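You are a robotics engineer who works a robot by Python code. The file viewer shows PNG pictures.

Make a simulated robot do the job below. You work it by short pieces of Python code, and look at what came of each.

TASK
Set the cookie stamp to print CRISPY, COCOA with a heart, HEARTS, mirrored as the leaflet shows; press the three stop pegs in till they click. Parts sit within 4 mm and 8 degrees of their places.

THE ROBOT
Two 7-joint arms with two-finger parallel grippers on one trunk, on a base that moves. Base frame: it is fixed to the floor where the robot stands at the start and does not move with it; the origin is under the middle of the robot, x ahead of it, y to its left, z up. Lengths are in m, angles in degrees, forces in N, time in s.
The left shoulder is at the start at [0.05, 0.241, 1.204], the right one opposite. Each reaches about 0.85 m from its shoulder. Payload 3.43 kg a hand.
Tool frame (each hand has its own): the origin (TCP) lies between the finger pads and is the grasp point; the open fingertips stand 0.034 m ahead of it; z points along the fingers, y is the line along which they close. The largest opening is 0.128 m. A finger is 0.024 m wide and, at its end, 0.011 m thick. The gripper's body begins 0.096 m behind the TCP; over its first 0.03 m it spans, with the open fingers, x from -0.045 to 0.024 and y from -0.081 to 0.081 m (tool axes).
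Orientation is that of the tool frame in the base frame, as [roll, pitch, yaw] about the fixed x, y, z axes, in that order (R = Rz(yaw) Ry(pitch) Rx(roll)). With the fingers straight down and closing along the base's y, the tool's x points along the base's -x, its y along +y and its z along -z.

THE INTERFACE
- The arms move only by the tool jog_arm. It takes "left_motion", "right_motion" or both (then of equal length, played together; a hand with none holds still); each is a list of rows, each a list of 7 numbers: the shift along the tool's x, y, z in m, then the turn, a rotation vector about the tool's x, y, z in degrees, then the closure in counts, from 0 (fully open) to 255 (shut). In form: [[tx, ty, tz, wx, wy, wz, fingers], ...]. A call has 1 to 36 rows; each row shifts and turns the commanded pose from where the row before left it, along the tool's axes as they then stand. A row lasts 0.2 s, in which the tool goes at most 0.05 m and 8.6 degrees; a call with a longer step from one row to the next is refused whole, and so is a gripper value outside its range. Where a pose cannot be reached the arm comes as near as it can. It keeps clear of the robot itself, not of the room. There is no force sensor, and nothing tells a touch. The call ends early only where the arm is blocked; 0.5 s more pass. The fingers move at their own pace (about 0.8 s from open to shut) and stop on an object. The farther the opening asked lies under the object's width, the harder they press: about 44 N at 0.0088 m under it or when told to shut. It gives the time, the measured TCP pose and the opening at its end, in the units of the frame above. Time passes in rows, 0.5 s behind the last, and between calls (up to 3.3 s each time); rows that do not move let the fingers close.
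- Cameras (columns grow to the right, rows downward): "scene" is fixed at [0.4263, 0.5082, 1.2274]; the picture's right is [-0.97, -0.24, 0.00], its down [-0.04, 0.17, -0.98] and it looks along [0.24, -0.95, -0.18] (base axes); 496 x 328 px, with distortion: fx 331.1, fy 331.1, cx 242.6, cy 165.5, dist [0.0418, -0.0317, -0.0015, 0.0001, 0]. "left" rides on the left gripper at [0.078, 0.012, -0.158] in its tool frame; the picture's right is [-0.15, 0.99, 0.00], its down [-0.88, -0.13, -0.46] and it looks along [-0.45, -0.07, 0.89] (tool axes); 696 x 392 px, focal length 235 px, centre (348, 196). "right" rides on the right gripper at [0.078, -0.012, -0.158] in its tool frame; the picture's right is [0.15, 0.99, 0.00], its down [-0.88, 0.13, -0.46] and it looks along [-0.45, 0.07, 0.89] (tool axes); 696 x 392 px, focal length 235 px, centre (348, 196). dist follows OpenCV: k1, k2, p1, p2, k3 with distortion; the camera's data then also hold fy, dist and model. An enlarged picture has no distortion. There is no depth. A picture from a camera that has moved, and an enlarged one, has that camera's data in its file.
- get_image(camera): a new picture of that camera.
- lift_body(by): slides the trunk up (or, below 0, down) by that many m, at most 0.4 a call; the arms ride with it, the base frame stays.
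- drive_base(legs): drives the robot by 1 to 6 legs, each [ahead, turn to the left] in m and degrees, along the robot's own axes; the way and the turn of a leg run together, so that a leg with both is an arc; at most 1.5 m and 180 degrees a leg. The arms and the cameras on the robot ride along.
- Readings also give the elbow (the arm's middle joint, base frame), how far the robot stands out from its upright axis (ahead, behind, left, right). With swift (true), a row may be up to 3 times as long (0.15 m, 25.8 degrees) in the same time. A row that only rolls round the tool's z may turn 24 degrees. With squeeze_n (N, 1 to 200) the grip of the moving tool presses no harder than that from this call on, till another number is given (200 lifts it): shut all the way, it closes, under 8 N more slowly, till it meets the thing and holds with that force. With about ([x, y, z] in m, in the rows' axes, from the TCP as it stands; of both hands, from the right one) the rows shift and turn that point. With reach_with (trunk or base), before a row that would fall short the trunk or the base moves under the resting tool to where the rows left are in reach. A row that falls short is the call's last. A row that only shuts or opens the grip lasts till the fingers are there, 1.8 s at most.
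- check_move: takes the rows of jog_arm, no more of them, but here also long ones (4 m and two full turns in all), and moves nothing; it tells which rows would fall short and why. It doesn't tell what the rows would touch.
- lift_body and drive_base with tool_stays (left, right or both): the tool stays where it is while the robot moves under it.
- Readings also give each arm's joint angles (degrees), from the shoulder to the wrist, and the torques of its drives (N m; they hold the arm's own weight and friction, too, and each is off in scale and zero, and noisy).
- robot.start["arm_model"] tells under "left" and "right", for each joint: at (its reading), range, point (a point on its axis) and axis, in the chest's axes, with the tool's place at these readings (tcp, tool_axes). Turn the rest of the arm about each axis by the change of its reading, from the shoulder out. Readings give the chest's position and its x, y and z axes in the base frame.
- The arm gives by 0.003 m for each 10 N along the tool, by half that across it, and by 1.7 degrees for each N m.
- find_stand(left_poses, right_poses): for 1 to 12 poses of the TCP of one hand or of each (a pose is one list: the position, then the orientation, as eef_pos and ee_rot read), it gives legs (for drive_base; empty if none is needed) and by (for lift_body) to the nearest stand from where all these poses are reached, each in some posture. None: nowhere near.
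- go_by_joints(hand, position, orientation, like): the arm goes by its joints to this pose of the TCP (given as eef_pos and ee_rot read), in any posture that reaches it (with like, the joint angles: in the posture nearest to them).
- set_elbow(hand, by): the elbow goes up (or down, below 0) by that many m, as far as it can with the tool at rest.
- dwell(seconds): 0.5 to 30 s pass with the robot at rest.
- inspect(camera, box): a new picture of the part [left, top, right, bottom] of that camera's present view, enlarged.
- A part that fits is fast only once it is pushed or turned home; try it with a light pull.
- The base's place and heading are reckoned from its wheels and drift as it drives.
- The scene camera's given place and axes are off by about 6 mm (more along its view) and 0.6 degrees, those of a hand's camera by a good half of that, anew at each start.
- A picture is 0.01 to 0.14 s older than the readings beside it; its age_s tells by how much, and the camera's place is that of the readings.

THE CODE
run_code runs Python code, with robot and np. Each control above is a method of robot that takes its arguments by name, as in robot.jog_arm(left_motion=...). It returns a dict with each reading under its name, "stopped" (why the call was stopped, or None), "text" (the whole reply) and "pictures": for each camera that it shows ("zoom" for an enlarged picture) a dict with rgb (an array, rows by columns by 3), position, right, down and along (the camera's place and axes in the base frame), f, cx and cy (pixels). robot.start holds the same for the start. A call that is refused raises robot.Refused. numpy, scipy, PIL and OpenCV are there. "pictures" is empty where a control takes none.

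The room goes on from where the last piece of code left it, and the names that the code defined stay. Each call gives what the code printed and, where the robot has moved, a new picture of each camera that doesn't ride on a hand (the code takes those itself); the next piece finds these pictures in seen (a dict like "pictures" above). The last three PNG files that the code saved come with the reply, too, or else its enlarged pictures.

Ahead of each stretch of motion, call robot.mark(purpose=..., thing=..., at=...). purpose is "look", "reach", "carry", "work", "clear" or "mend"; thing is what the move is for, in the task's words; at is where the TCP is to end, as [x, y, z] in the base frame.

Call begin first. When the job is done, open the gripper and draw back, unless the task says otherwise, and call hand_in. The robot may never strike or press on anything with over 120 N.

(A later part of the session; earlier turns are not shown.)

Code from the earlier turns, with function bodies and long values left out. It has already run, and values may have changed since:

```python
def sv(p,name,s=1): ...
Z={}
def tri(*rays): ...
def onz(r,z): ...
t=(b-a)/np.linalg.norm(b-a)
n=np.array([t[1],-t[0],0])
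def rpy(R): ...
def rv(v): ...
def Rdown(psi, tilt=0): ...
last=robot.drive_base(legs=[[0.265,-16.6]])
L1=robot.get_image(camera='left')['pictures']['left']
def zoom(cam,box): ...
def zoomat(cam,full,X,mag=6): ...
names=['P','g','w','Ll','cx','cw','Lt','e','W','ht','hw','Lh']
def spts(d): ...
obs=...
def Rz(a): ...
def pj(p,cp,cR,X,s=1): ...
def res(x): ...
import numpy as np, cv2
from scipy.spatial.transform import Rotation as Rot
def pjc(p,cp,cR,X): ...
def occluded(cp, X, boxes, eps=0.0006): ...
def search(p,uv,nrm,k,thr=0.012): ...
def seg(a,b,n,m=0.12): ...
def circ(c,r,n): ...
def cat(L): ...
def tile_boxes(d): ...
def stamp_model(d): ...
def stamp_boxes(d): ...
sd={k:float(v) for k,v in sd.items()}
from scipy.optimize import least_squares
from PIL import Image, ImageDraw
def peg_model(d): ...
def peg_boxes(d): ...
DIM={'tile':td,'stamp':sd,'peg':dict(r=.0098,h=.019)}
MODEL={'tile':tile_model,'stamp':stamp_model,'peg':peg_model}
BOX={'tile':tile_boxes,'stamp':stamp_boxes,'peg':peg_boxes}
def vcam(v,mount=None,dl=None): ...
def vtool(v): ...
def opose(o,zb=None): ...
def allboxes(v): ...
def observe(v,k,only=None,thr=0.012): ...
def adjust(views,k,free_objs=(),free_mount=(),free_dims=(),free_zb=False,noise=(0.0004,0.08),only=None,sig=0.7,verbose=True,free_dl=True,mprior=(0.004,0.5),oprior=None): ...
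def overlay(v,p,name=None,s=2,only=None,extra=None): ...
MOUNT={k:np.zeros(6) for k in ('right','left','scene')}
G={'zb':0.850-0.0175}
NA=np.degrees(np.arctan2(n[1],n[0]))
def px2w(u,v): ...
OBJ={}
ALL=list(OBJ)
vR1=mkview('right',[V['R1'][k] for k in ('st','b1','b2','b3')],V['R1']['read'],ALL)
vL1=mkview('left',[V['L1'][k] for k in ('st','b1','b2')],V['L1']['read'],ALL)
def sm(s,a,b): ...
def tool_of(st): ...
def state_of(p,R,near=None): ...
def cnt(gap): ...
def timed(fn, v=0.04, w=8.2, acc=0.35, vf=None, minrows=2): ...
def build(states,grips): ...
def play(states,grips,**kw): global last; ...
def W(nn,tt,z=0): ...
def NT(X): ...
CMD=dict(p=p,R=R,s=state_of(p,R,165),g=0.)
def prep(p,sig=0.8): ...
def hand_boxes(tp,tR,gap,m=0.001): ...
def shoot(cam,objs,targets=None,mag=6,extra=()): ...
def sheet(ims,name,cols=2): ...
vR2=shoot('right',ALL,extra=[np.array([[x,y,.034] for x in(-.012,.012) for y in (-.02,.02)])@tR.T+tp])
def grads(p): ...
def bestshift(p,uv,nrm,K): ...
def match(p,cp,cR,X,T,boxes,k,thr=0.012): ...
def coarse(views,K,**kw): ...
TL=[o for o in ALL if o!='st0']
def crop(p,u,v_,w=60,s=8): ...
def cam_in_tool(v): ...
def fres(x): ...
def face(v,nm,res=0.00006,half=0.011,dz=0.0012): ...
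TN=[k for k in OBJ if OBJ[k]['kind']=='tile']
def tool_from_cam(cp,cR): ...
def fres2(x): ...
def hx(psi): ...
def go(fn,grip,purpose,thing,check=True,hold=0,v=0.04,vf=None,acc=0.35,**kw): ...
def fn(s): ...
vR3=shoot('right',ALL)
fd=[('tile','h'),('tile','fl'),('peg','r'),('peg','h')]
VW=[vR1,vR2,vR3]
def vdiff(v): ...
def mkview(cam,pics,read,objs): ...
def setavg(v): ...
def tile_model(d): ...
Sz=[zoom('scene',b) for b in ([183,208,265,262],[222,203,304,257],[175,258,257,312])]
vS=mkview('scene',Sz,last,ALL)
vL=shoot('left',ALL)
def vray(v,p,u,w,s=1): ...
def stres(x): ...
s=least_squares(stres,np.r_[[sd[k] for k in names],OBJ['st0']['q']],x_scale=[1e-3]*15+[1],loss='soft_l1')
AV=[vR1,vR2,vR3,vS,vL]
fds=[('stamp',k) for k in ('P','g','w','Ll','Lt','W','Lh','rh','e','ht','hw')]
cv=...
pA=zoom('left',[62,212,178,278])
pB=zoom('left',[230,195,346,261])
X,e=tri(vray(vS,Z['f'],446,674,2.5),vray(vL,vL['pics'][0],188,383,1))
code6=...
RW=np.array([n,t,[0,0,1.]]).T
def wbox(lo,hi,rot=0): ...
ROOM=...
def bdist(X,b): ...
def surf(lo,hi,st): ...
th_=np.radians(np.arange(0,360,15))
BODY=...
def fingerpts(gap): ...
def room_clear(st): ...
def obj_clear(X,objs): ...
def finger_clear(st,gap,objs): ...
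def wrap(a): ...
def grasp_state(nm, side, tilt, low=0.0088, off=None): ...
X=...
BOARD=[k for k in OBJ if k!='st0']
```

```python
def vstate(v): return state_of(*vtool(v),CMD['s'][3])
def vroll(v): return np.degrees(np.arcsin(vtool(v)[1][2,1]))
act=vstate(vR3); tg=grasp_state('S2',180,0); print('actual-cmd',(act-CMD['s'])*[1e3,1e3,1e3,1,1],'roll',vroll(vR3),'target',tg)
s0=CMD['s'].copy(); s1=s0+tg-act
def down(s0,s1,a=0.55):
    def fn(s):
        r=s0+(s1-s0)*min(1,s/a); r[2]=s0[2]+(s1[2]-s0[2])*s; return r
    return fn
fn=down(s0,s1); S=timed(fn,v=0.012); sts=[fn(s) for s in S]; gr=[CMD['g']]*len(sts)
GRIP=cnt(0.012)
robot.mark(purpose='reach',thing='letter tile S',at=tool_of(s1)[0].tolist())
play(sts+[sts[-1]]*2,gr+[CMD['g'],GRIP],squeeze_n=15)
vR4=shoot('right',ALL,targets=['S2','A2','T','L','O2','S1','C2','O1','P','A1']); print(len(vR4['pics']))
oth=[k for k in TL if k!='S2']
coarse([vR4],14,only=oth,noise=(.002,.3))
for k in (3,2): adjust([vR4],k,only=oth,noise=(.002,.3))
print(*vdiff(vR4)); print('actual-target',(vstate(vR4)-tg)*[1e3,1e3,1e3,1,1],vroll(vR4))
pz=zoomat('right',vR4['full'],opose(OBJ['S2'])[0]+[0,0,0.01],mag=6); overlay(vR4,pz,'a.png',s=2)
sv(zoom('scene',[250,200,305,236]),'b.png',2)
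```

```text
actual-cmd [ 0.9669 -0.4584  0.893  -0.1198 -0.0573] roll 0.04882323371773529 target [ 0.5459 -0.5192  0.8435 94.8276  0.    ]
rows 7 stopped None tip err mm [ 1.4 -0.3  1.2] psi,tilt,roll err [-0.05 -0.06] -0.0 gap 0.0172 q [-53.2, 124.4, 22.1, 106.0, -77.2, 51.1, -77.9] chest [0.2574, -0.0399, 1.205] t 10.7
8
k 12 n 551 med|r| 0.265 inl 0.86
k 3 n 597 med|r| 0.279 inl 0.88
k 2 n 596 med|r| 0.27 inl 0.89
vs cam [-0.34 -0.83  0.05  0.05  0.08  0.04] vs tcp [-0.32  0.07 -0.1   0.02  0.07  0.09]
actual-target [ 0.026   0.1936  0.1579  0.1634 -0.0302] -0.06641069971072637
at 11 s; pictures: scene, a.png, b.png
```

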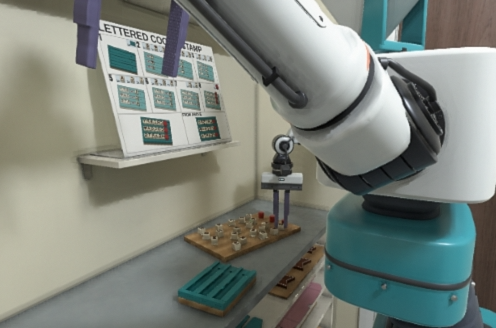

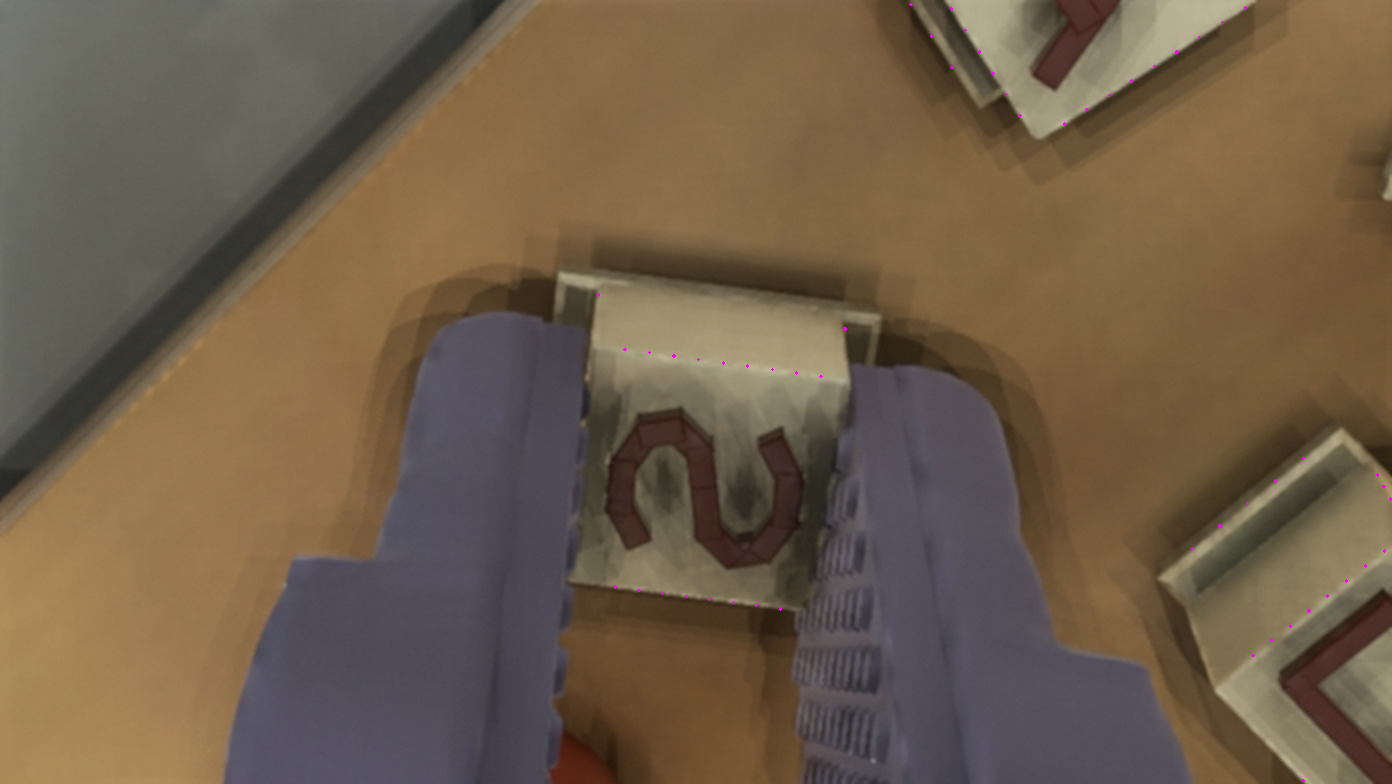

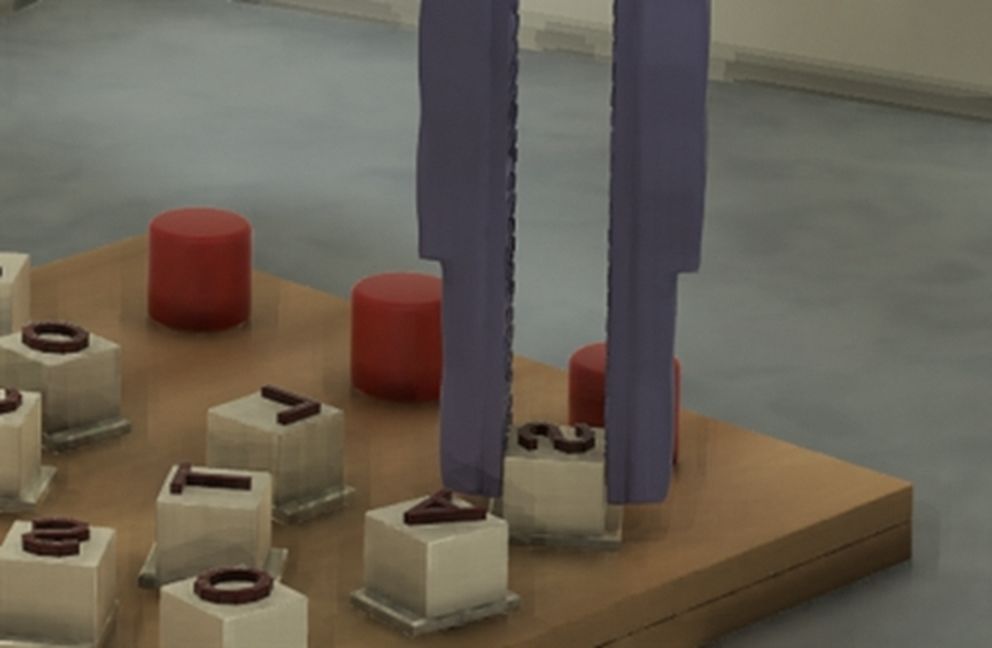

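```python
def tile_model(d):
    a,b,h,fl,hf=d['a'],d['b'],d['h'],d['fl'],d['hf']; L=[]
    for s in (-1,1):
        L+=[seg((-a,s*b,h),(a,s*b,h),9),seg((s*a,-b,h),(s*a,b,h),9),seg((-a,s*fl,hf),(a,s*fl,hf),7,0.08),seg((s*a,-fl,0),(s*a,fl,0),7,0.06),seg((-a,s*fl,0),(a,s*fl,0),4,0.2)]
        for q in (-1,1): L.append(seg((s*a,q*b,h*0.25),(s*a,q*b,h),6))
    return cat(L)
MODEL['tile']=tile_model
def hand_boxes(tp,tR,gap,m=0.0003):
    B=[(tp,tR,(-0.047,-0.083,-0.13),(0.0225,0.083,-0.096))]
    for s in (-1,1):
        for z0,z1,th,wd in ((-0.003,0.034,0.0122,0.0119),(-0.05,-0.003,0.019,0.014),(-0.1,-0.05,0.022,0.016)):
            ys=sorted((s*(gap/2-m),s*(gap/2+th+m)))
            B.append((tp,tR,(-wd-m,ys[0],z0),(wd+m,ys[1],z1+m)))
    return B
def allboxes(v):
    B=[]
    for nm in v['objs']:
        o=OBJ[nm]; c,R=opose(o); B+=[(c,R,lo,hi) for lo,hi in BOX[o['kind']](DIM[o['kind']])]
    for i,(tp,tR,gap) in enumerate(v['hands']):
        if i==0 and v['cam']=='right': tp,tR=vtool(v)
        B+=hand_boxes(tp,tR,gap)
    return B
G['zb']+=0.0005; DIM['tile']['h']-=0.0005; DIM['tile']['hf']=0.002; DIM['peg']['h']-=0.0005
for k in (3,2,2): cv=adjust(AV,k,free_objs=ALL,free_mount=['right','left','scene'],free_zb=True,free_dims=fd+[('tile','hf')]+fds,noise=(0.0006,0.1))
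print(MOUNT,G,OBJ['st0']); print({kd:{k:round(x*1000,2) for k,x in d.items()} for kd,d in DIM.items()})
for k in (3,2): adjust([vR4],k,only=oth,noise=(.002,.3))
q0=OBJ['S2']['q'].copy(); OBJ['S2h']=dict(kind='tile',onboard=True,q=q0.copy())
vR4['objs']=[k if k!='S2' else 'S2h' for k in vR4['objs']]; vR4['pics']=[pz]+vR4['pics']
for k in (4,2): cv=adjust([vR4],k,only=['S2h'],free_objs=['S2h'],free_dl=False)
def inhand(v,nm):
    tp,tR=vtool(v); c_,R=opose(OBJ[nm]); return tR.T@(c_-tp),tR.T@R
HP,HR=inhand(vR4,'S2h'); print(OBJ['S2h']['q']-q0,cv[('o','S2h')],HP,HR)
overlay(vR4,pz,'a.png',s=2)
```

```text
k 3 n 8043 med|r| 0.27 inl 0.88
k 2 n 7946 med|r| 0.258 inl 0.91
k 2 n 7943 med|r| 0.259 inl 0.91
{'right': array([ 0.0008, -0.0049, -0.0021,  0.0695, -0.1857,  0.2822]), 'left': array([ 0.0028,  0.0038, -0.0018, -0.1759,  0.1088,  0.18  ]), 'scene': array([ 0.0079, -0.0044, -0.0098,  0.0115,  0.1612,  0.1198])} {'zb': 0.8354742169995398} {'kind': 'stamp', 'q': array([  0.6496,  -0.0735,   0.8438, -13.0054])}
{'tile': {'a': 9.0, 'b': 9.0, 'h': 16.12, 'fl': 12.05, 'hf': 1.71}, 'stamp': {'P': 33.01, 'g': 9.54, 'w': 12.62, 'Ll': 108.23, 'cx': 3.74, 'cw': 2.85, 'Lt': 146.0, 'e': 9.79, 'W': 55.91, 'ht': 6.56, 'hw': 3.98, 'Lh': 120.5, 'rh': 3.45}, 'peg': {'r': 10.18, 'h': 18.59}}
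k 3 n 795 med|r| 0.247 inl 0.88
k 2 n 784 med|r| 0.251 inl 0.9
k 4 n 40 med|r| 0.245 inl 0.82
k 2 n 39 med|r| 0.229 inl 0.95
[-0.0001  0.      0.      0.3244] [0.0001 0.0001 0.03   0.8483] [ 0.0044 -0.0002  0.0422] [[-1.      0.0031  0.0006]
 [ 0.0031  1.     -0.0009]
 [-0.0006 -0.0009 -1.    ]]
at 11 s; pictures: a.png
```

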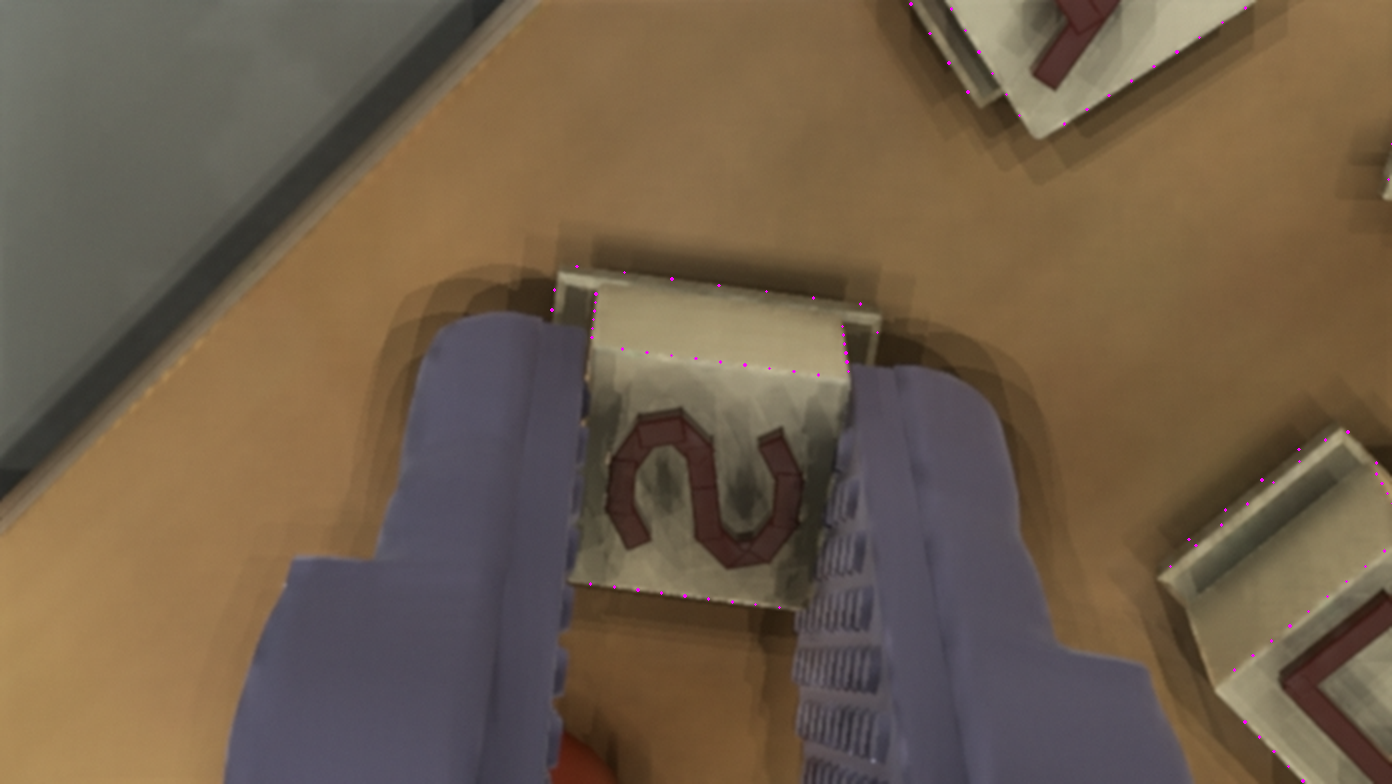

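```python
code7=r'''
def tilepts():
    d=DIM['tile']; return np.concatenate([surf((-d['a'],-d['b'],0),(d['a'],d['b'],d['h']),0.0045),surf((-d['a'],-d['fl'],0),(d['a'],d['fl'],d['hf']),0.003)])
def arc(s0,s1,zc,h=(0.1,0.92),r=(0.15,0.88),up=0.3,dn=0.3,back=0.0,tl=None):
    tl=tl or r
    def fn(s):
        st=s0+(s1-s0)*sm(s,*h); st[3]=s0[3]+(s1[3]-s0[3])*lin(s,*r); st[4]=s0[4]+(s1[4]-s0[4])*lin(s,*tl)
        a=min(1,s/up); b=min(1,(1-s)/dn)
        st[2]=zc-(zc-s0[2])*(1-a)**2-(zc-s1[2])*(1-b)**2
        st[:3]-=n*back*np.sin(np.pi*sm(s,*h))**0.8 if back else 0
        return st
    return fn
def lin(s,a,b,e=0.15):
    u=float(np.clip((s-a)/(b-a),0,1))
    return (u*u/(2*e) if u<e else ((1-e)-(1-u)**2/(2*e) if u>1-e else u-e/2))/(1-e)
def path_clear(s0,sts,gaps,objs,held=None,skip0=0.0,sub=4):
    allst=[s0]+list(sts); rc=(1,None,0); oc=(1,None,0); TP=tilepts(); prof=[]
    for i in range(len(sts)):
        FP=fingerpts(gaps[i]); m=(1,None)
        for u in np.arange(1,sub+1)/sub:
            pa,Ra=tool_of(allst[i]); pb,Rb=tool_of(allst[i+1]); p=pa+(pb-pa)*u; R=Ra@Rot.from_rotvec(Rot.from_matrix(Ra.T@Rb).as_rotvec()*u).as_matrix()
            st=state_of(p,R,allst[i][3]); rc=min(rc,(*room_clear(st),i))
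            X=FP@R.T+p
            if held is not None: X=np.concatenate([X,(TP@held[1].T+held[0])@R.T+p])
            m=min(m,obj_clear(X,objs),key=lambda q:q[0])
        prof.append(m)
    return rc,prof
def report(fn,gap,objs,held=None,**kw):
    S=timed(fn,**kw); sts=[fn(s) for s in S]; gaps=[gap(s) if callable(gap) else gap for s in S]
    rc,prof=path_clear(fn(0),sts,gaps,objs,held)
    print('rows',len(S),'room',round(rc[0]*1000,1),rc[1:],'objs',[(int(d*1000) if d<0.5 else '-',k) for d,k in prof if d<0.03]); return rc,prof
def place_state(held,x,y,z,flip,near):
    # tool state that puts the held tile at (x,y,z) of the stamp, level, letter up toward the far side (flip: half a turn round)
    c,R=opose(OBJ[ST[0]]); Rt=R@Rz(-90+(180 if flip else 0)); Rtool=Rt@held[1].T
    st=state_of(np.zeros(3),Rtool,near); Rtool=Rdown(st[3],st[4]); p=c+R@np.array([x,y,z])-Rtool@held[0]
    return state_of(p,Rtool,near)
def tile_in_stamp(v,held):
    tp,tR=vtool(v); c,R=opose(OBJ[ST[0]]); X=R.T@(tp+tR@held[0]-c); Q=Rz(90)@R.T@tR@held[1]
    e=Rot.from_matrix(Q).as_euler('xyz',degrees=True); e[2]=(e[2]+90)%180-90
    return np.r_[X*1000,e]
'''
open('/workdir/runs/start0/mot2.py','w').write(code7); exec(code7)
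ST=['st0']; ROWX={'near':-0.033,'mid':0.0,'far':0.033}
HR=HR@Rz(0.1); held=(HP,HR); BOARD.remove('S2'); PLACED=[]
YB=-0.125
s0=CMD['s'].copy(); s1=place_state(held,ROWX['near'],YB,0.009,False,NA+94); print(s1,NT(s1),s1[3]-NA)
fn=arc(s0,s1,G['zb']+0.008+0.04,h=(0.12,0.92))
rc,prof=report(fn,0.017,BOARD+ST,held)
go(fn,GRIP,'carry','letter tile S')
vR5=shoot('right',ST+BOARD,targets=ST); print(len(vR5['pics']))
coarse([vR5],20,only=ST,noise=(.002,.3))
for k in (4,2): adjust([vR5],k,only=ST,noise=(.002,.3))
print(*vdiff(vR5)); print('tile in stamp',tile_in_stamp(vR5,held))
sv(vR5['full'],'a.png',2); sheet([overlay(vR5,p,s=1) for p in vR5['pics'][:8]],'b.png')
```

```text
[ 0.5885 -0.1922  0.8609 76.7189 -0.0329] [ 0.6188 -0.0156  0.8609] 93.3663295489682
rows 12 room 77.4 ('shelf', 2) objs [(12, 'peg1'), (14, 'peg1'), (18, 'A2'), (22, 'A2'), (24, 'O2'), (25, 'st0'), (14, 'st0'), (5, 'st0')]
right hand would fall short: row 9, 10, 11, 12 (row 9: joint 1, 2 at its end (1 is at the shoulder); short by 0.039 m and 2.0 degrees; another posture of the arm reaches the last pose; with reach_with the robot looks for a place from which the rows are in reach)
0
vs cam [0. 0. 0. 0. 0. 0.] vs tcp [ 0.03  0.9  -0.15 -0.03 -0.01  0.05]
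tile in stamp [  -2.0286 -452.4111   -8.2667    0.0578   -0.0619   18.2328]
Traceback (most recent call last):
  File "code35", line 55, in <module>
    sv(vR5['full'],'a.png',2); sheet([overlay(vR5,p,s=1) for p in vR5['pics'][:8]],'b.png')
                               ~~~~~^^^^^^^^^^^^^^^^^^^^^^^^^^^^^^^^^^^^^^^^^^^^^^^^^^^^^^^
IndexError: list index out of range
at 11 s; pictures: scene, a.png
```

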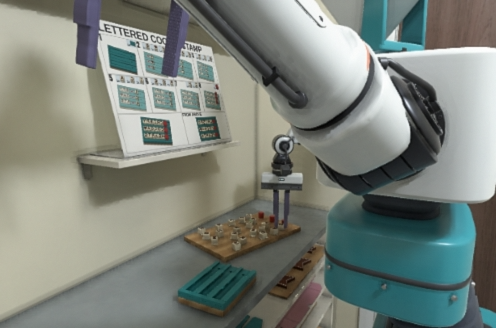

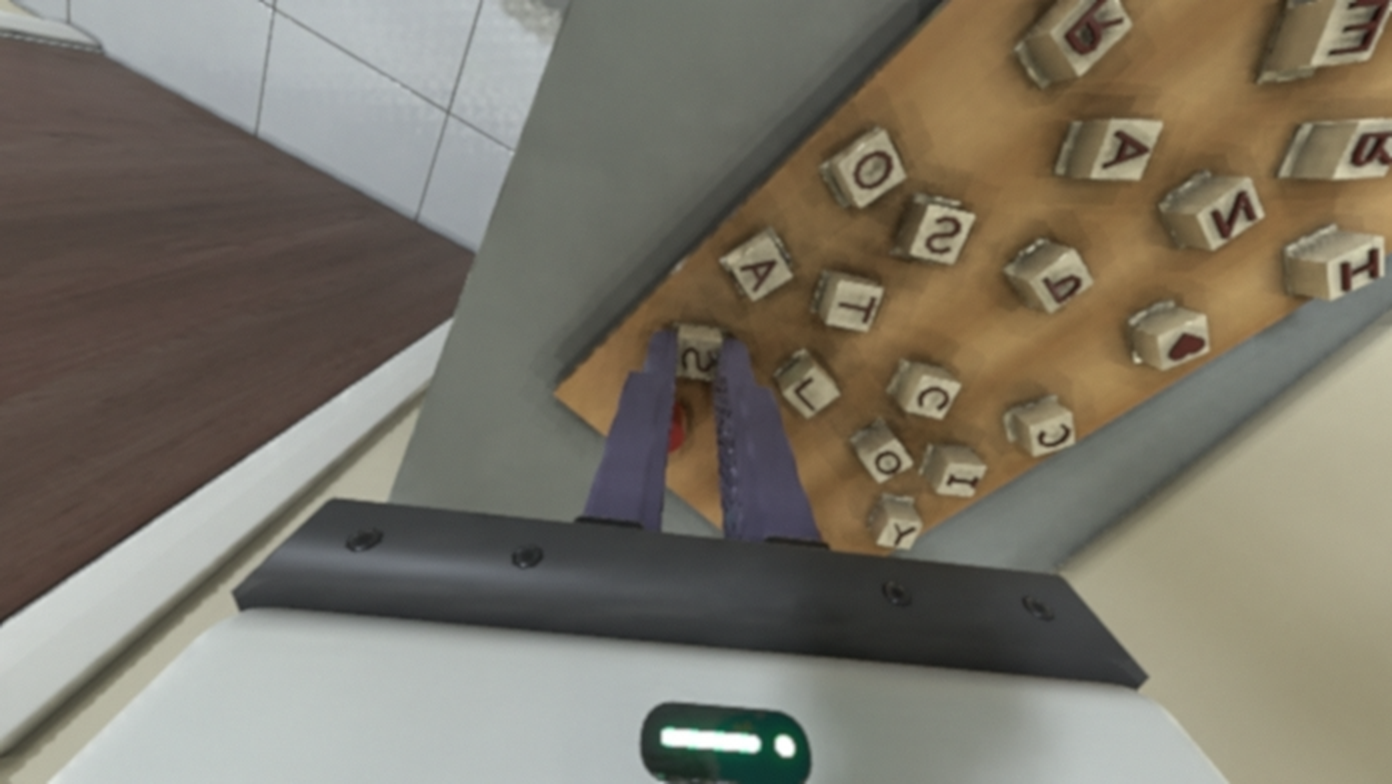

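```python
code8=r'''
AM=robot.start['arm_model']['right']
QR=np.array(AM['range']); QAT=np.array(AM['at']); APT=np.array(AM['point']); AAX=np.array(AM['axis']); AAX/=np.linalg.norm(AAX,axis=1)[:,None]
def fk(q,read=None):
    read=read or last
    R=np.array(read['chest axes']).T; p=np.array(read['chest position'],float); pts=[];axs=[]
    for i in range(7):
        pts.append(R@APT[i]+p); axs.append(R@AAX[i]); Q=rv(AAX[i]*(q[i]-QAT[i]))
        p=p+R@(APT[i]-Q@APT[i]); R=R@Q
    return R@np.array(AM['tcp'])+p,R@np.array(AM['tool_axes']).T,np.array(pts),np.array(axs)
def ik(p,R,q0,ez=None,it=60):
    q=np.array(q0,float)
    for _ in range(it):
        a,A,pts,axs=fk(q); e=np.r_[p-a,0.3*Rot.from_matrix(R@A.T).as_rotvec()]
        J=np.concatenate([np.cross(axs,a-pts),0.3*axs],1).T
        if ez is not None:
            Je=np.cross(axs,pts[3]-pts)[:,2]*(np.arange(7)<3); J=np.vstack([J,0.3*Je]); e=np.r_[e,0.3*(ez-pts[3][2])]
        dq=J.T@np.linalg.solve(J@J.T+1e-5*np.eye(len(e)),e); dq=np.degrees(dq); dq*=min(1,15/max(1e-9,np.abs(dq).max())); q+=dq
        if np.linalg.norm(e)<1e-5: break
    return q,float(np.linalg.norm(e[:6]))
'''
open('/workdir/runs/start0/kin.py','w').write(code8); exec(code8)
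qn=np.array(last['right_joint angles']); a,A,pts,_=fk(qn); print(a,last['right_eef_pos'],rpy(A),last['right_ee_rot'],pts[3],last['right_elbow'])
plan={'HT':(0,34),'Y':(180,1),'T':(180,0),'A2':(180,0),'P':(0,19),'R2':(0,0),'O1':(0,3),'S1':(0,0),'A1':(180,4),'C1':(180,23),'I':(0,9),'E':(180,12),'O2':(180,0),'R1':(0,33),'H':(270,32),'C2':(0,12),'C3':(0,0)}
poses={k:grasp_state(k,*v) for k,v in plan.items()}
for nm,x,y in (('nearbay',-.033,-.125),('nearend',-.033,-.009),('farend',.033,-.009)):
    st=place_state(held,x,y,0,False,NA+94)
    for ps,tl in ((0,0),(0,23),(-180,0),(-180,34)): poses[f'{nm}{ps},{tl}']=st+[0,0,0,ps,tl]
for k,st in poses.items():
    out=[]
    for ez in (1.10,1.2):
        f=np.degrees(np.arctan2(0.3,0.4)); q,e=ik(*tool_of(st),[80,30,-90,85,-90,80,-(st[3]-NA-40)],ez); out.append(f'{np.round(q).astype(int).tolist()} {e*1000:.0f}')
    print(k,round(st[3]-NA),round(st[4]),*out,sep='  ')
```

```text
[ 0.5464 -0.5199  0.8779] [0.5463, -0.5191, 0.8778] [179.9906  -0.0259  95.0039] [-180.0, 0.0, 94.9] [ 0.3148 -0.5709  1.2988] [0.3146, -0.57, 1.2977]
HT  -120  34  [56, 53, -61, 77, -86, 61, 133] 0  [91, 53, -117, 77, -52, 41, 123] 0
Y  198  1  [60, 45, -52, 65, -115, 93, -186] 0  [90, 49, -109, 65, -81, 72, -183] 0
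T  108  0  [52, 56, -56, 99, -109, 94, -72] 0  [90, 59, -107, 99, -93, 74, -68] 0
A2  154  0  [45, 61, -51, 108, -109, 94, -115] 0  [90, 65, -107, 108, -95, 74, -110] 0
P  -106  19  [55, 53, -57, 87, -96, 79, 132] 0  [90, 56, -109, 87, -73, 58, 130] 0
R2  169  0  [62, 44, -70, 101, -109, 94, -116] 0  [90, 44, -107, 101, -93, 74, -112] 0
O1  -112  3  [55, 53, -53, 81, -109, 92, 132] 0  [90, 56, -107, 81, -85, 71, 135] 0
S1  198  0  [57, 52, -62, 100, -109, 94, -155] 0  [90, 54, -107, 100, -93, 74, -151] 0
A1  118  4  [63, 40, -68, 91, -114, 95, -71] 0  [90, 41, -107, 91, -94, 75, -66] 0
C1  144  23  [61, 46, -68, 91, -132, 86, -102] 0  [90, 46, -110, 91, -115, 68, -90] 0
I  -67  9  [62, 40, -50, 57, -110, 97, 75] 0  [91, 44, -112, 57, -68, 74, 75] 0
E  -145  12  [64, 38, -70, 91, -113, 82, 194] 0  [90, 38, -107, 91, -94, 61, 199] 0
O2  155  0  [54, 55, -61, 107, -109, 94, -109] 0  [90, 57, -107, 107, -95, 74, -105] 0
R1  123  33  [69, 18, -82, 79, -139, 101, -66] 0  [91, 15, -115, 79, -113, 84, -53] 0
H  154  32  [67, 32, -79, 88, -141, 83, -97] 0  [91, 29, -114, 88, -123, 67, -82] 0
C2  106  12  [60, 47, -64, 91, -121, 98, -68] 0  [90, 48, -107, 91, -101, 78, -60] 0
C3  61  0  [65, 37, -73, 99, -110, 94, -3] 0  [90, 37, -107, 99, -92, 74, 1] 0
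nearbay0,0  93  0  [68, 24, -83, 112, -109, 95, -7] 0  [90, 22, -106, 112, -96, 75, -3] 0
nearbay0,23  93  23  [70, 5, -89, 96, -111, 114, -2] 0  [90, 1, -109, 96, -91, 94, 2] 0
nearbay-180,0  -87  0  [68, 24, -83, 112, -109, 95, 173] 0  [90, 22, -106, 112, -96, 75, 177] 0
nearbay-180,34  -87  34  [59, 51, -80, 118, -96, 57, 148] 0  [91, 48, -117, 118, -84, 36, 147] 0
nearend0,0  93  0  [70, 3, -85, 96, -110, 95, -2] 0  [90, 1, -105, 96, -92, 75, 2] 0
nearend0,23  93  23  [69, -17, -88, 72, -114, 114, -5] 0  [90, -21, -111, 72, -84, 93, -2] 0
nearend-180,0  -87  0  [70, 3, -85, 96, -110, 96, 178] 0  [90, 1, -105, 96, -92, 75, 182] 0
nearend-180,34  -87  34  [68, 30, -90, 113, -105, 54, 167] 0  [91, 26, -116, 113, -95, 32, 173] 0
farend0,0  93  0  [70, 0, -81, 81, -112, 96, -15] 0  [90, -1, -105, 81, -88, 75, -11] 0
farend0,23  93  23  [67, -21, -80, 54, -126, 113, -22] 0  [91, -25, -116, 54, -80, 92, -16] 0
farend-180,0  -87  0  [70, 0, -81, 81, -112, 96, 165] 0  [90, -1, -105, 81, -88, 75, 169] 0
farend-180,34  -87  34  [68, 26, -86, 98, -96, 55, 154] 0  [91, 22, -115, 98, -76, 34, 151] 0
at 11 s; pictures: none, as the robot has not moved
```

```python
def simjoint(qa,qb,N=40):
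    pa=fk(qa)[0]; pb=fk(qb)[0]; out=[]
    for u in np.linspace(0,1,N+1):
        p,R,pts,_=fk(qa+(qb-qa)*u); d=pb-pa; w=np.clip((p-pa)@d/(d@d+1e-12),0,1); tip=p+R[:,2]*0.043
        X=BODY@R.T+p; rc=min(min(bdist(X,b).min(),bdist(pts[5],b)-0.043,bdist(pts[3],b)-0.075) for b in ROOM.values())
        out.append([np.linalg.norm(p-pa-d*w),p[2]-min(pa[2],pb[2]),*NT(tip),np.degrees(np.arccos(-R[2,2])),rc,pts[3]@t])
    return np.array(out)
for A_ in ((0.67,-0.34,0.93),(0.62,-0.33,0.93),(0.58,-0.33,0.94)):
  sA=np.r_[W(*A_),NA+105,0]; qa,e=ik(*tool_of(sA),qn,1.30)
  for B_ in ((0.62,-0.05,0.92),(0.61,-0.2,0.93)):
    for ez in (1.22,1.30):
        sB=np.r_[W(*B_),NA+94,0]; qb,e=ik(*tool_of(sB),[90,30,-107,100,-93,74,-10],ez); o=simjoint(qa,qb)
        print(A_,B_,ez,np.round(qa),np.round(qb),'dev %.3f sink %.3f zmin %.3f zmax %.3f nmax %.3f tmin %.3f tilt %.0f room %.3f'%(o[:,0].max(),o[:,1].min(),o[:,4].min(),o[:,4].max(),o[:,2].max(),o[:,3].min(),o[:,5].max(),o[:,6].min()))
```

```text
code37:7: RuntimeWarning: invalid value encountered in arccos
  out.append([np.linalg.norm(p-pa-d*w),p[2]-min(pa[2],pb[2]),*NT(tip),np.degrees(np.arccos(-R[2,2])),rc,pts[3]@t])
(0.67, -0.34, 0.93) (0.62, -0.05, 0.92) 1.22 [-43. 116.  31. 109. -76.  70. -72.] [ 94.  31. -97. 118. -90.  84.  -7.] dev 0.070 sink -0.049 zmin 0.867 zmax 0.923 nmax 0.670 tmin -0.386 tilt nan room 0.061
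(0.67, -0.34, 0.93) (0.62, -0.05, 0.92) 1.3 [-43. 116.  31. 109. -76.  70. -72.] [ 111.   26. -115.  118.  -80.   68.   -9.] dev 0.055 sink -0.037 zmin 0.879 zmax 0.923 nmax 0.670 tmin -0.378 tilt nan room 0.061
(0.67, -0.34, 0.93) (0.61, -0.2, 0.93) 1.22 [-43. 116.  31. 109. -76.  70. -72.] [ 96.  61. -98. 128. -89.  86. -27.] dev 0.078 sink -0.032 zmin 0.891 zmax 0.928 nmax 0.670 tmin -0.393 tilt nan room 0.061
(0.67, -0.34, 0.93) (0.61, -0.2, 0.93) 1.3 [-43. 116.  31. 109. -76.  70. -72.] [ 123.   55. -130.  128.  -82.   70.  -28.] dev 0.068 sink -0.035 zmin 0.890 zmax 0.927 nmax 0.670 tmin -0.387 tilt nan room 0.061
(0.62, -0.33, 0.93) (0.62, -0.05, 0.92) 1.22 [-30. 112.  20. 121. -80.  70. -66.] [ 94.  31. -97. 118. -90.  84.  -7.] dev 0.044 sink -0.037 zmin 0.878 zmax 0.921 nmax 0.620 tmin -0.345 tilt nan room 0.075
(0.62, -0.33, 0.93) (0.62, -0.05, 0.92) 1.3 [-30. 112.  20. 121. -80.  70. -66.] [ 111.   26. -115.  118.  -80.   68.   -9.] dev 0.038 sink -0.025 zmin 0.890 zmax 0.923 nmax 0.629 tmin -0.339 tilt nan room 0.074
(0.62, -0.33, 0.93) (0.61, -0.2, 0.93) 1.22 [-30. 112.  20. 121. -80.  70. -66.] [ 96.  61. -98. 128. -89.  86. -27.] dev 0.038 sink -0.027 zmin 0.895 zmax 0.922 nmax 0.620 tmin -0.352 tilt nan room 0.074
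(0.62, -0.33, 0.93) (0.61, -0.2, 0.93) 1.3 [-30. 112.  20. 121. -80.  70. -66.] [ 123.   55. -130.  128.  -82.   70.  -28.] dev 0.045 sink -0.028 zmin 0.896 zmax 0.921 nmax 0.620 tmin -0.346 tilt nan room 0.074
(0.58, -0.33, 0.94) (0.62, -0.05, 0.92) 1.22 [-11. 109.   3. 129. -81.  72. -65.] [ 94.  31. -97. 118. -90.  84.  -7.] dev 0.035 sink -0.022 zmin 0.893 zmax 0.931 nmax 0.620 tmin -0.330 tilt nan room 0.074
(0.58, -0.33, 0.94) (0.62, -0.05, 0.92) 1.3 [-11. 109.   3. 129. -81.  72. -65.] [ 111.   26. -115.  118.  -80.   68.   -9.] dev 0.035 sink -0.011 zmin 0.904 zmax 0.931 nmax 0.620 tmin -0.330 tilt nan room 0.074
(0.58, -0.33, 0.94) (0.61, -0.2, 0.93) 1.22 [-11. 109.   3. 129. -81.  72. -65.] [ 96.  61. -98. 128. -89.  86. -27.] dev 0.028 sink -0.019 zmin 0.903 zmax 0.931 nmax 0.610 tmin -0.333 tilt nan room 0.074
(0.58, -0.33, 0.94) (0.61, -0.2, 0.93) 1.3 [-11. 109.   3. 129. -81.  72. -65.] [ 123.   55. -130.  128.  -82.   70.  -28.] dev 0.046 sink -0.019 zmin 0.905 zmax 0.931 nmax 0.610 tmin -0.330 tilt nan room 0.074
at 11 s; pictures: none, as the robot has not moved
```

```python
s0=CMD['s'].copy(); sA=np.r_[W(0.62,-0.32,0.94),NA+106,0]
def fn(s):
    st=s0+(sA-s0)*sm(s,0.2,1.15)/sm(1,0.2,1.15); st[2]=s0[2]+(sA[2]-s0[2])*s; return st
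report(fn,0.017,BOARD+ST,held)
go(fn,GRIP,'carry','letter tile S')
qa=np.array(last['right_joint angles']); sB=np.r_[W(0.618,-0.05,0.93),NA+94,0]; qb,e=ik(*tool_of(sB),[111,26,-115,118,-80,68,-9],1.30); o=simjoint(qa,qb)
print(qb,'dev %.3f sink %.3f zmin %.3f nmax %.3f tmin %.3f tilt %.0f room %.3f'%(o[:,0].max(),o[:,1].min(),o[:,4].min(),o[:,2].max(),o[:,3].min(),np.nanmax(o[:,5]),o[:,6].min()))
if o[:,4].min()>0.885 and o[:,6].min()>0.05:
    p,R=tool_of(sB); robot.mark(purpose='carry',thing='letter tile S',at=p.tolist())
    last=robot.go_by_joints(hand='right',position=p.tolist(),orientation=rpy(R).tolist(),like=qb.tolist()); print(last['text'])
    CMD.update(p=p,R=R,s=sB.copy())
    vR5=shoot('right',ST+BOARD,targets=ST+['C3','E','R2','R1']); print(len(vR5['pics']))
    sv(vR5['full'],'a.png',2)
```

```text
rows 6 room 81.0 ('shelf', 2) objs [(12, 'peg1'), (13, 'peg1'), (24, 'A2')]
rows 6 stopped None tip err mm [ 0.2 -0.1 -0.4] psi,tilt,roll err [ 0.15 -0.2 ] 0.1 gap 0.0172 q [-27.2, 117.4, 15.9, 121.4, -75.3, 66.0, -67.5] chest [0.2573, -0.04, 1.205] t 12.4
[ 111.1298   27.1791 -113.3679  118.4822  -79.1003   69.811    -8.4304] dev 0.031 sink -0.023 zmin 0.903 nmax 0.630 tmin -0.335 tilt 37 room 0.074
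Traceback (most recent call last):
  File "code38", line 11, in <module>
    last=robot.go_by_joints(hand='right',position=p.tolist(),orientation=rpy(R).tolist(),like=qb.tolist()); print(last['text'])
Refused: it found no way there; nothing moved
at 12 s; pictures: scene
```

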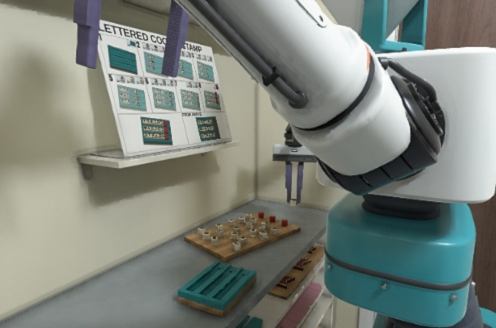

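```python
cands=[]
for B_ in ((0.618,-0.05,0.94),(0.618,-0.12,0.94),(0.62,-0.2,0.94),(0.62,-0.3,0.94)):
    for ez in (1.10,1.15,1.20,1.25):
        sB=np.r_[W(*B_),NA+94,0]; qb,e=ik(*tool_of(sB),[90,30,-107,100,-93,74,-10],ez); o=simjoint(qa,qb)
        print(B_,ez,np.round(qb),'dev %.3f sink %.3f zmin %.3f nmax %.3f tmin %.3f tilt %.0f room %.3f'%(o[:,0].max(),o[:,1].min(),o[:,4].min(),o[:,2].max(),o[:,3].min(),np.nanmax(o[:,5]),o[:,6].min()))
        cands.append((B_,ez,sB,qb,o))
print(last['text'])
```

```text
(0.618, -0.05, 0.94) 1.1 [  67.   26.  -64.  118. -102.  112.   -9.] dev 0.069 sink -0.063 zmin 0.871 nmax 0.622 tmin -0.348 tilt 21 room 0.074
(0.618, -0.05, 0.94) 1.15 [ 78.  30. -76. 118. -96. 102.  -7.] dev 0.057 sink -0.053 zmin 0.881 nmax 0.622 tmin -0.345 tilt 24 room 0.074
(0.618, -0.05, 0.94) 1.2 [ 89.  31. -88. 118. -90.  92.  -7.] dev 0.046 sink -0.044 zmin 0.890 nmax 0.622 tmin -0.342 tilt 27 room 0.074
(0.618, -0.05, 0.94) 1.25 [ 100.   31. -100.  118.  -84.   82.   -7.] dev 0.037 sink -0.036 zmin 0.899 nmax 0.622 tmin -0.338 tilt 32 room 0.074
(0.618, -0.12, 0.94) 1.1 [  63.   39.  -59.  124. -101.  112.  -17.] dev 0.060 sink -0.048 zmin 0.884 nmax 0.622 tmin -0.349 tilt 15 room 0.074
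(0.618, -0.12, 0.94) 1.15 [ 75.  43. -73. 124. -95. 102. -15.] dev 0.051 sink -0.042 zmin 0.891 nmax 0.622 tmin -0.347 tilt 18 room 0.074
(0.618, -0.12, 0.94) 1.2 [ 89.  45. -87. 124. -90.  92. -15.] dev 0.043 sink -0.037 zmin 0.897 nmax 0.622 tmin -0.345 tilt 21 room 0.074
(0.618, -0.12, 0.94) 1.25 [ 102.   44. -102.  124.  -85.   82.  -15.] dev 0.036 sink -0.032 zmin 0.903 nmax 0.622 tmin -0.342 tilt 26 room 0.074
(0.62, -0.2, 0.94) 1.1 [  55.   53.  -48.  126. -100.  112.  -30.] dev 0.052 sink -0.032 zmin 0.900 nmax 0.622 tmin -0.354 tilt 9 room 0.074
(0.62, -0.2, 0.94) 1.15 [ 70.  58. -65. 126. -95. 102. -29.] dev 0.049 sink -0.029 zmin 0.903 nmax 0.622 tmin -0.354 tilt 11 room 0.074
(0.62, -0.2, 0.94) 1.2 [ 88.  60. -87. 126. -90.  92. -28.] dev 0.046 sink -0.028 zmin 0.904 nmax 0.622 tmin -0.353 tilt 15 room 0.074
(0.62, -0.2, 0.94) 1.25 [ 107.   59. -108.  126.  -85.   82.  -29.] dev 0.042 sink -0.029 zmin 0.905 nmax 0.622 tmin -0.351 tilt 20 room 0.074
(0.62, -0.3, 0.94) 1.1 [  36.   64.  -25.  123. -101.  112.  -50.] dev 0.057 sink -0.011 zmin 0.920 nmax 0.622 tmin -0.369 tilt 2 room 0.074
(0.62, -0.3, 0.94) 1.15 [ 52.  73. -46. 123. -95. 102. -48.] dev 0.060 sink -0.011 zmin 0.920 nmax 0.622 tmin -0.371 tilt 4 room 0.074
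(0.62, -0.3, 0.94) 1.2 [ 86.  77. -84. 123. -90.  92. -48.] dev 0.067 sink -0.016 zmin 0.915 nmax 0.622 tmin -0.377 tilt 7 room 0.074
(0.62, -0.3, 0.94) 1.25 [ 123.   74. -126.  123.  -85.   82.  -48.] dev 0.066 sink -0.027 zmin 0.905 nmax 0.622 tmin -0.375 tilt 15 room 0.074
t: 12.4
left_eef_pos: [0.6645, 0.1013, 1.3115]
left_ee_rot: [180.0, 14.9, 163.3]
left_finger_gap: 0.1279
left_joint angles: [147.7, 51.6, -94.4, 102.8, 123.8, -111.6, 56.8]
left_joint torques: [5.98, -4.42, 5.4, -4.15, -0.45, 0.12, 0.17]
left_elbow: [0.545, 0.3653, 1.3832]
right_eef_pos: [0.5025, -0.4844, 0.9736]
right_ee_rot: [179.9, -0.2, 89.5]
right_finger_gap: 0.0172
right_joint angles: [-27.2, 117.4, 15.9, 121.4, -75.3, 66.0, -67.5]
right_joint torques: [9.15, 8.99, 6.84, -1.32, 0.13, 0.13, 0.01]
right_elbow: [0.2358, -0.5685, 1.3269]
right joints allow a turn about the tool's z of: [250.0, -100.0]
trunk travel left (down, up): [-0.375, 0.026]
robot x, y, heading: [0.2569, -0.0378, -16.8]
stands out: [0.432, 0.28, 0.536, 0.588]
chest position: [0.2573, -0.04, 1.205]
chest axes: [[0.9585, -0.285, 0.0], [0.285, 0.9585, 0.0001], [-0.0001, -0.0001, 1.0]]
at 12 s; pictures: none, as the robot has not moved
```

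```python
done=False
for key in (((0.618,-0.12,0.94),1.2),((0.62,-0.2,0.94),1.2),((0.62,-0.2,0.94),1.15),((0.62,-0.3,0.94),1.2),((0.62,-0.3,0.94),1.15)):
    B_,ez,sB,qb,o=[q for q in cands if q[:2]==key][0]; p,R=tool_of(sB)
    robot.mark(purpose='carry',thing='letter tile S',at=p.tolist())
    try:
        last=robot.go_by_joints(hand='right',position=p.tolist(),orientation=rpy(R).tolist(),like=qb.tolist()); print(key,last['text'])
        CMD.update(p=p,R=R,s=sB.copy()); done=True; break
    except robot.Refused as e: print(key,e)
if done:
    vR5=shoot('right',ST+BOARD,targets=ST+['C3','E','R2','R1','A1','O2','S1']); print(len(vR5['pics'])); sv(vR5['full'],'a.png',2)
```

```text
((0.618, -0.12, 0.94), 1.2) it found no way there; nothing moved
((0.62, -0.2, 0.94), 1.2) it found no way there; nothing moved
((0.62, -0.2, 0.94), 1.15) it found no way there; nothing moved
((0.62, -0.3, 0.94), 1.2) t: 16.5
left_eef_pos: [0.6645, 0.1013, 1.3117]
left_ee_rot: [180.0, 14.9, 163.3]
left_finger_gap: 0.1279
left_joint angles: [147.4, 51.3, -93.7, 102.1, 123.7, -112.2, 56.8]
left_joint torques: [6.08, -5.0, 5.48, -4.4, -0.39, 0.07, 0.19]
left_elbow: [0.5479, 0.3675, 1.381]
right_eef_pos: [0.5085, -0.4652, 0.9739]
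right_ee_rot: [-179.8, 0.1, 77.3]
right_finger_gap: 0.0172
right_joint angles: [84.5, 76.6, -82.2, 122.9, -89.8, 92.9, -47.7]
right_joint torques: [8.86, 1.83, 7.46, -0.17, 0.09, 0.04, 0.01]
right_elbow: [0.2395, -0.5944, 1.1961]
trunk travel left (down, up): [-0.375, 0.026]
robot x, y, heading: [0.2569, -0.0378, -16.8]
stands out: [0.429, 0.28, 0.534, 0.602]
chest position: [0.2581, -0.0404, 1.201]
chest axes: [[0.9585, -0.285, 0.0], [0.285, 0.9585, 0.0], [0.0, 0.0, 1.0]]
4
at 16 s; pictures: scene, a.png
```

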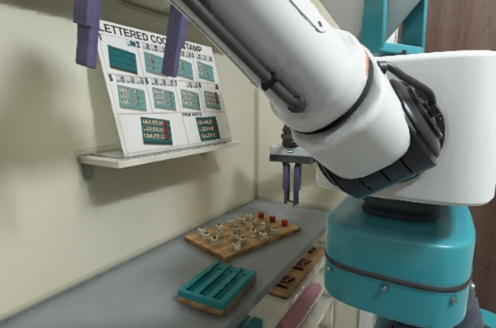

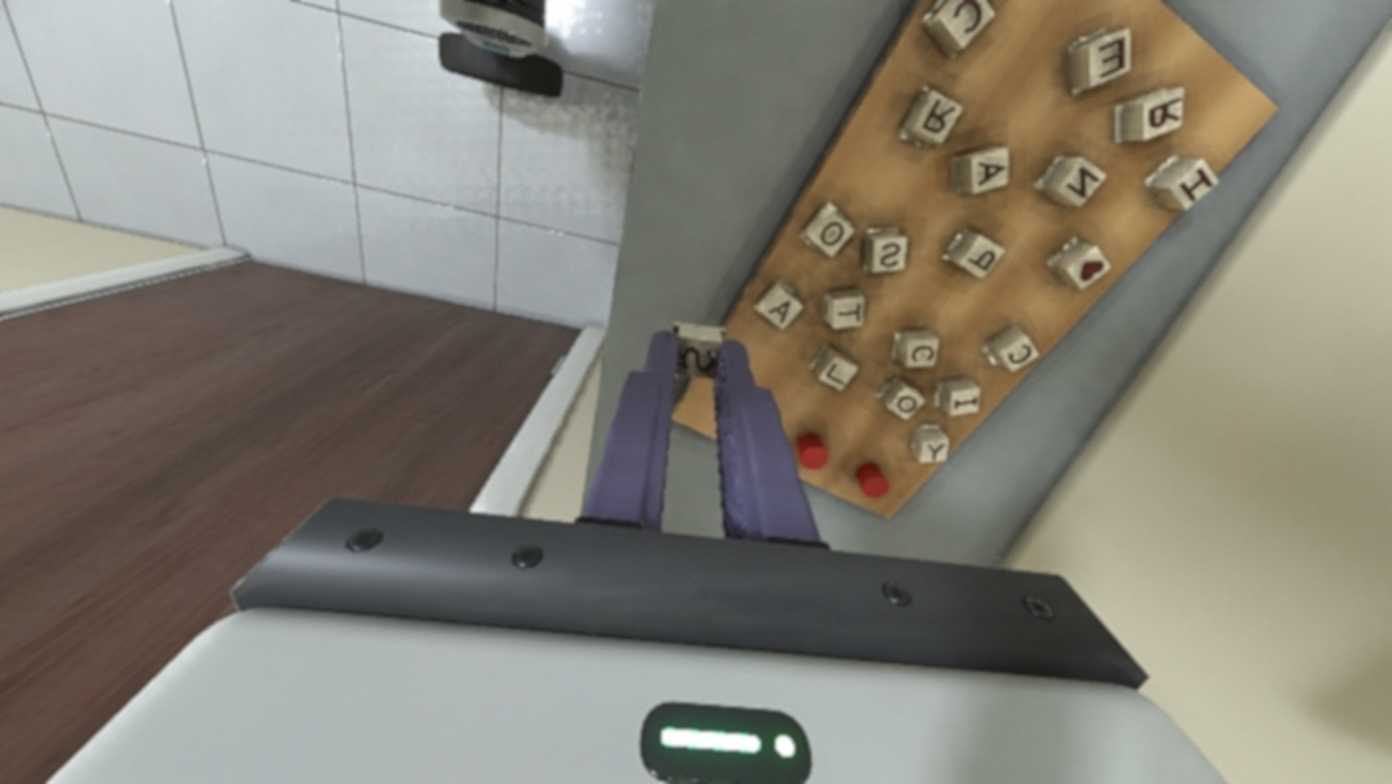

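```python
def go(fn,grip,purpose,thing,check=True,hold=0,v=0.04,vf=None,acc=0.35,**kw):
    S=timed(fn,v=v,vf=vf,acc=acc); sts=[fn(s) for s in S]; gr=[float(grip(s)) if callable(grip) else float(grip) for s in S]
    sts+= [sts[-1]]*hold; gr+=[gr[-1]]*hold
    if check: reach(sts,gr,True)
    robot.mark(purpose=purpose,thing=thing,at=tool_of(sts[-1])[0].tolist())
    return play(sts,gr,**kw)
def reach(sts,gr=None,must=False):
    k=int(np.ceil(len(sts)/36)); sts=list(sts[::-1][::k][::-1]); gr=[CMD['g']]*len(sts)
    tx=robot.check_move(right_motion=build(sts,gr))['text']; ok='every row is in reach' in tx
    if must and not ok: raise RuntimeError(tx)
    return True if ok else tx
def locate(v,objs,K=20,verbose=False):
    if K: coarse([v],K,only=objs,noise=(.002,.3),verbose=verbose)
    for k in (4,2): r=adjust([v],k,only=objs,noise=(.002,.3),verbose=verbose)
    print('locate n',r['n'],'med',round(r['med'],2),'inl',round(r['inl'],2),'dl',np.round(v['dl']*[1e3,1e3,1e3,1,1,1],2)); return r
locate(vR5,BOARD)
s0=CMD['s'].copy(); s1=place_state(held,ROWX['near'],YB,0.009,False,NA+94)
def fn(s):
    st=s0+(s1-s0)*sm(s,-0.3,0.9)/1; st=s0+(s1-s0)*(sm(s,-0.4,0.92)-sm(0,-0.4,0.92))/(1-sm(0,-0.4,0.92)); st[2]=s0[2]+(s1[2]-s0[2])*s**1.6; return st
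report(fn,0.017,BOARD+ST,held)
go(fn,GRIP,'carry','letter tile S')
vR6=shoot('right',ST+BOARD,targets=ST); print(len(vR6['pics']))
locate(vR6,ST); print(*vdiff(vR6)); print('tile in stamp',tile_in_stamp(vR6,held))
sv(vR6['full'],'a.png',2); sheet([overlay(vR6,p,s=1) for p in vR6['pics'][:8]],'b.png')
```

```text
locate n 648 med 0.3 inl 0.9 dl [-0.28 -0.62  0.61  0.07 -0.08  0.02]
rows 11 room 107.3 ('shelf', 0) objs [(13, 'st0'), (5, 'st0')]
rows 11 stopped None tip err mm [ 1.5 -0.3 -0.4] psi,tilt,roll err [ 0.08 -0.17] 0.0 gap 0.0172 q [77.0, 24.6, -89.9, 112.5, -102.9, 89.4, -5.4] chest [0.2582, -0.0404, 1.201] t 19.1
11
locate n 294 med 0.4 inl 0.84 dl [-0.67  0.07 -0.25  0.    0.    0.02]
vs cam [-0.67  0.07 -0.25  0.    0.    0.02] vs tcp [ 0.26  0.33 -0.19 -0.02  0.04 -0.06]
tile in stamp [ -31.3517 -124.5671    8.4109    0.0158    0.1389    0.0225]
at 19 s; pictures: scene, a.png, b.png
```

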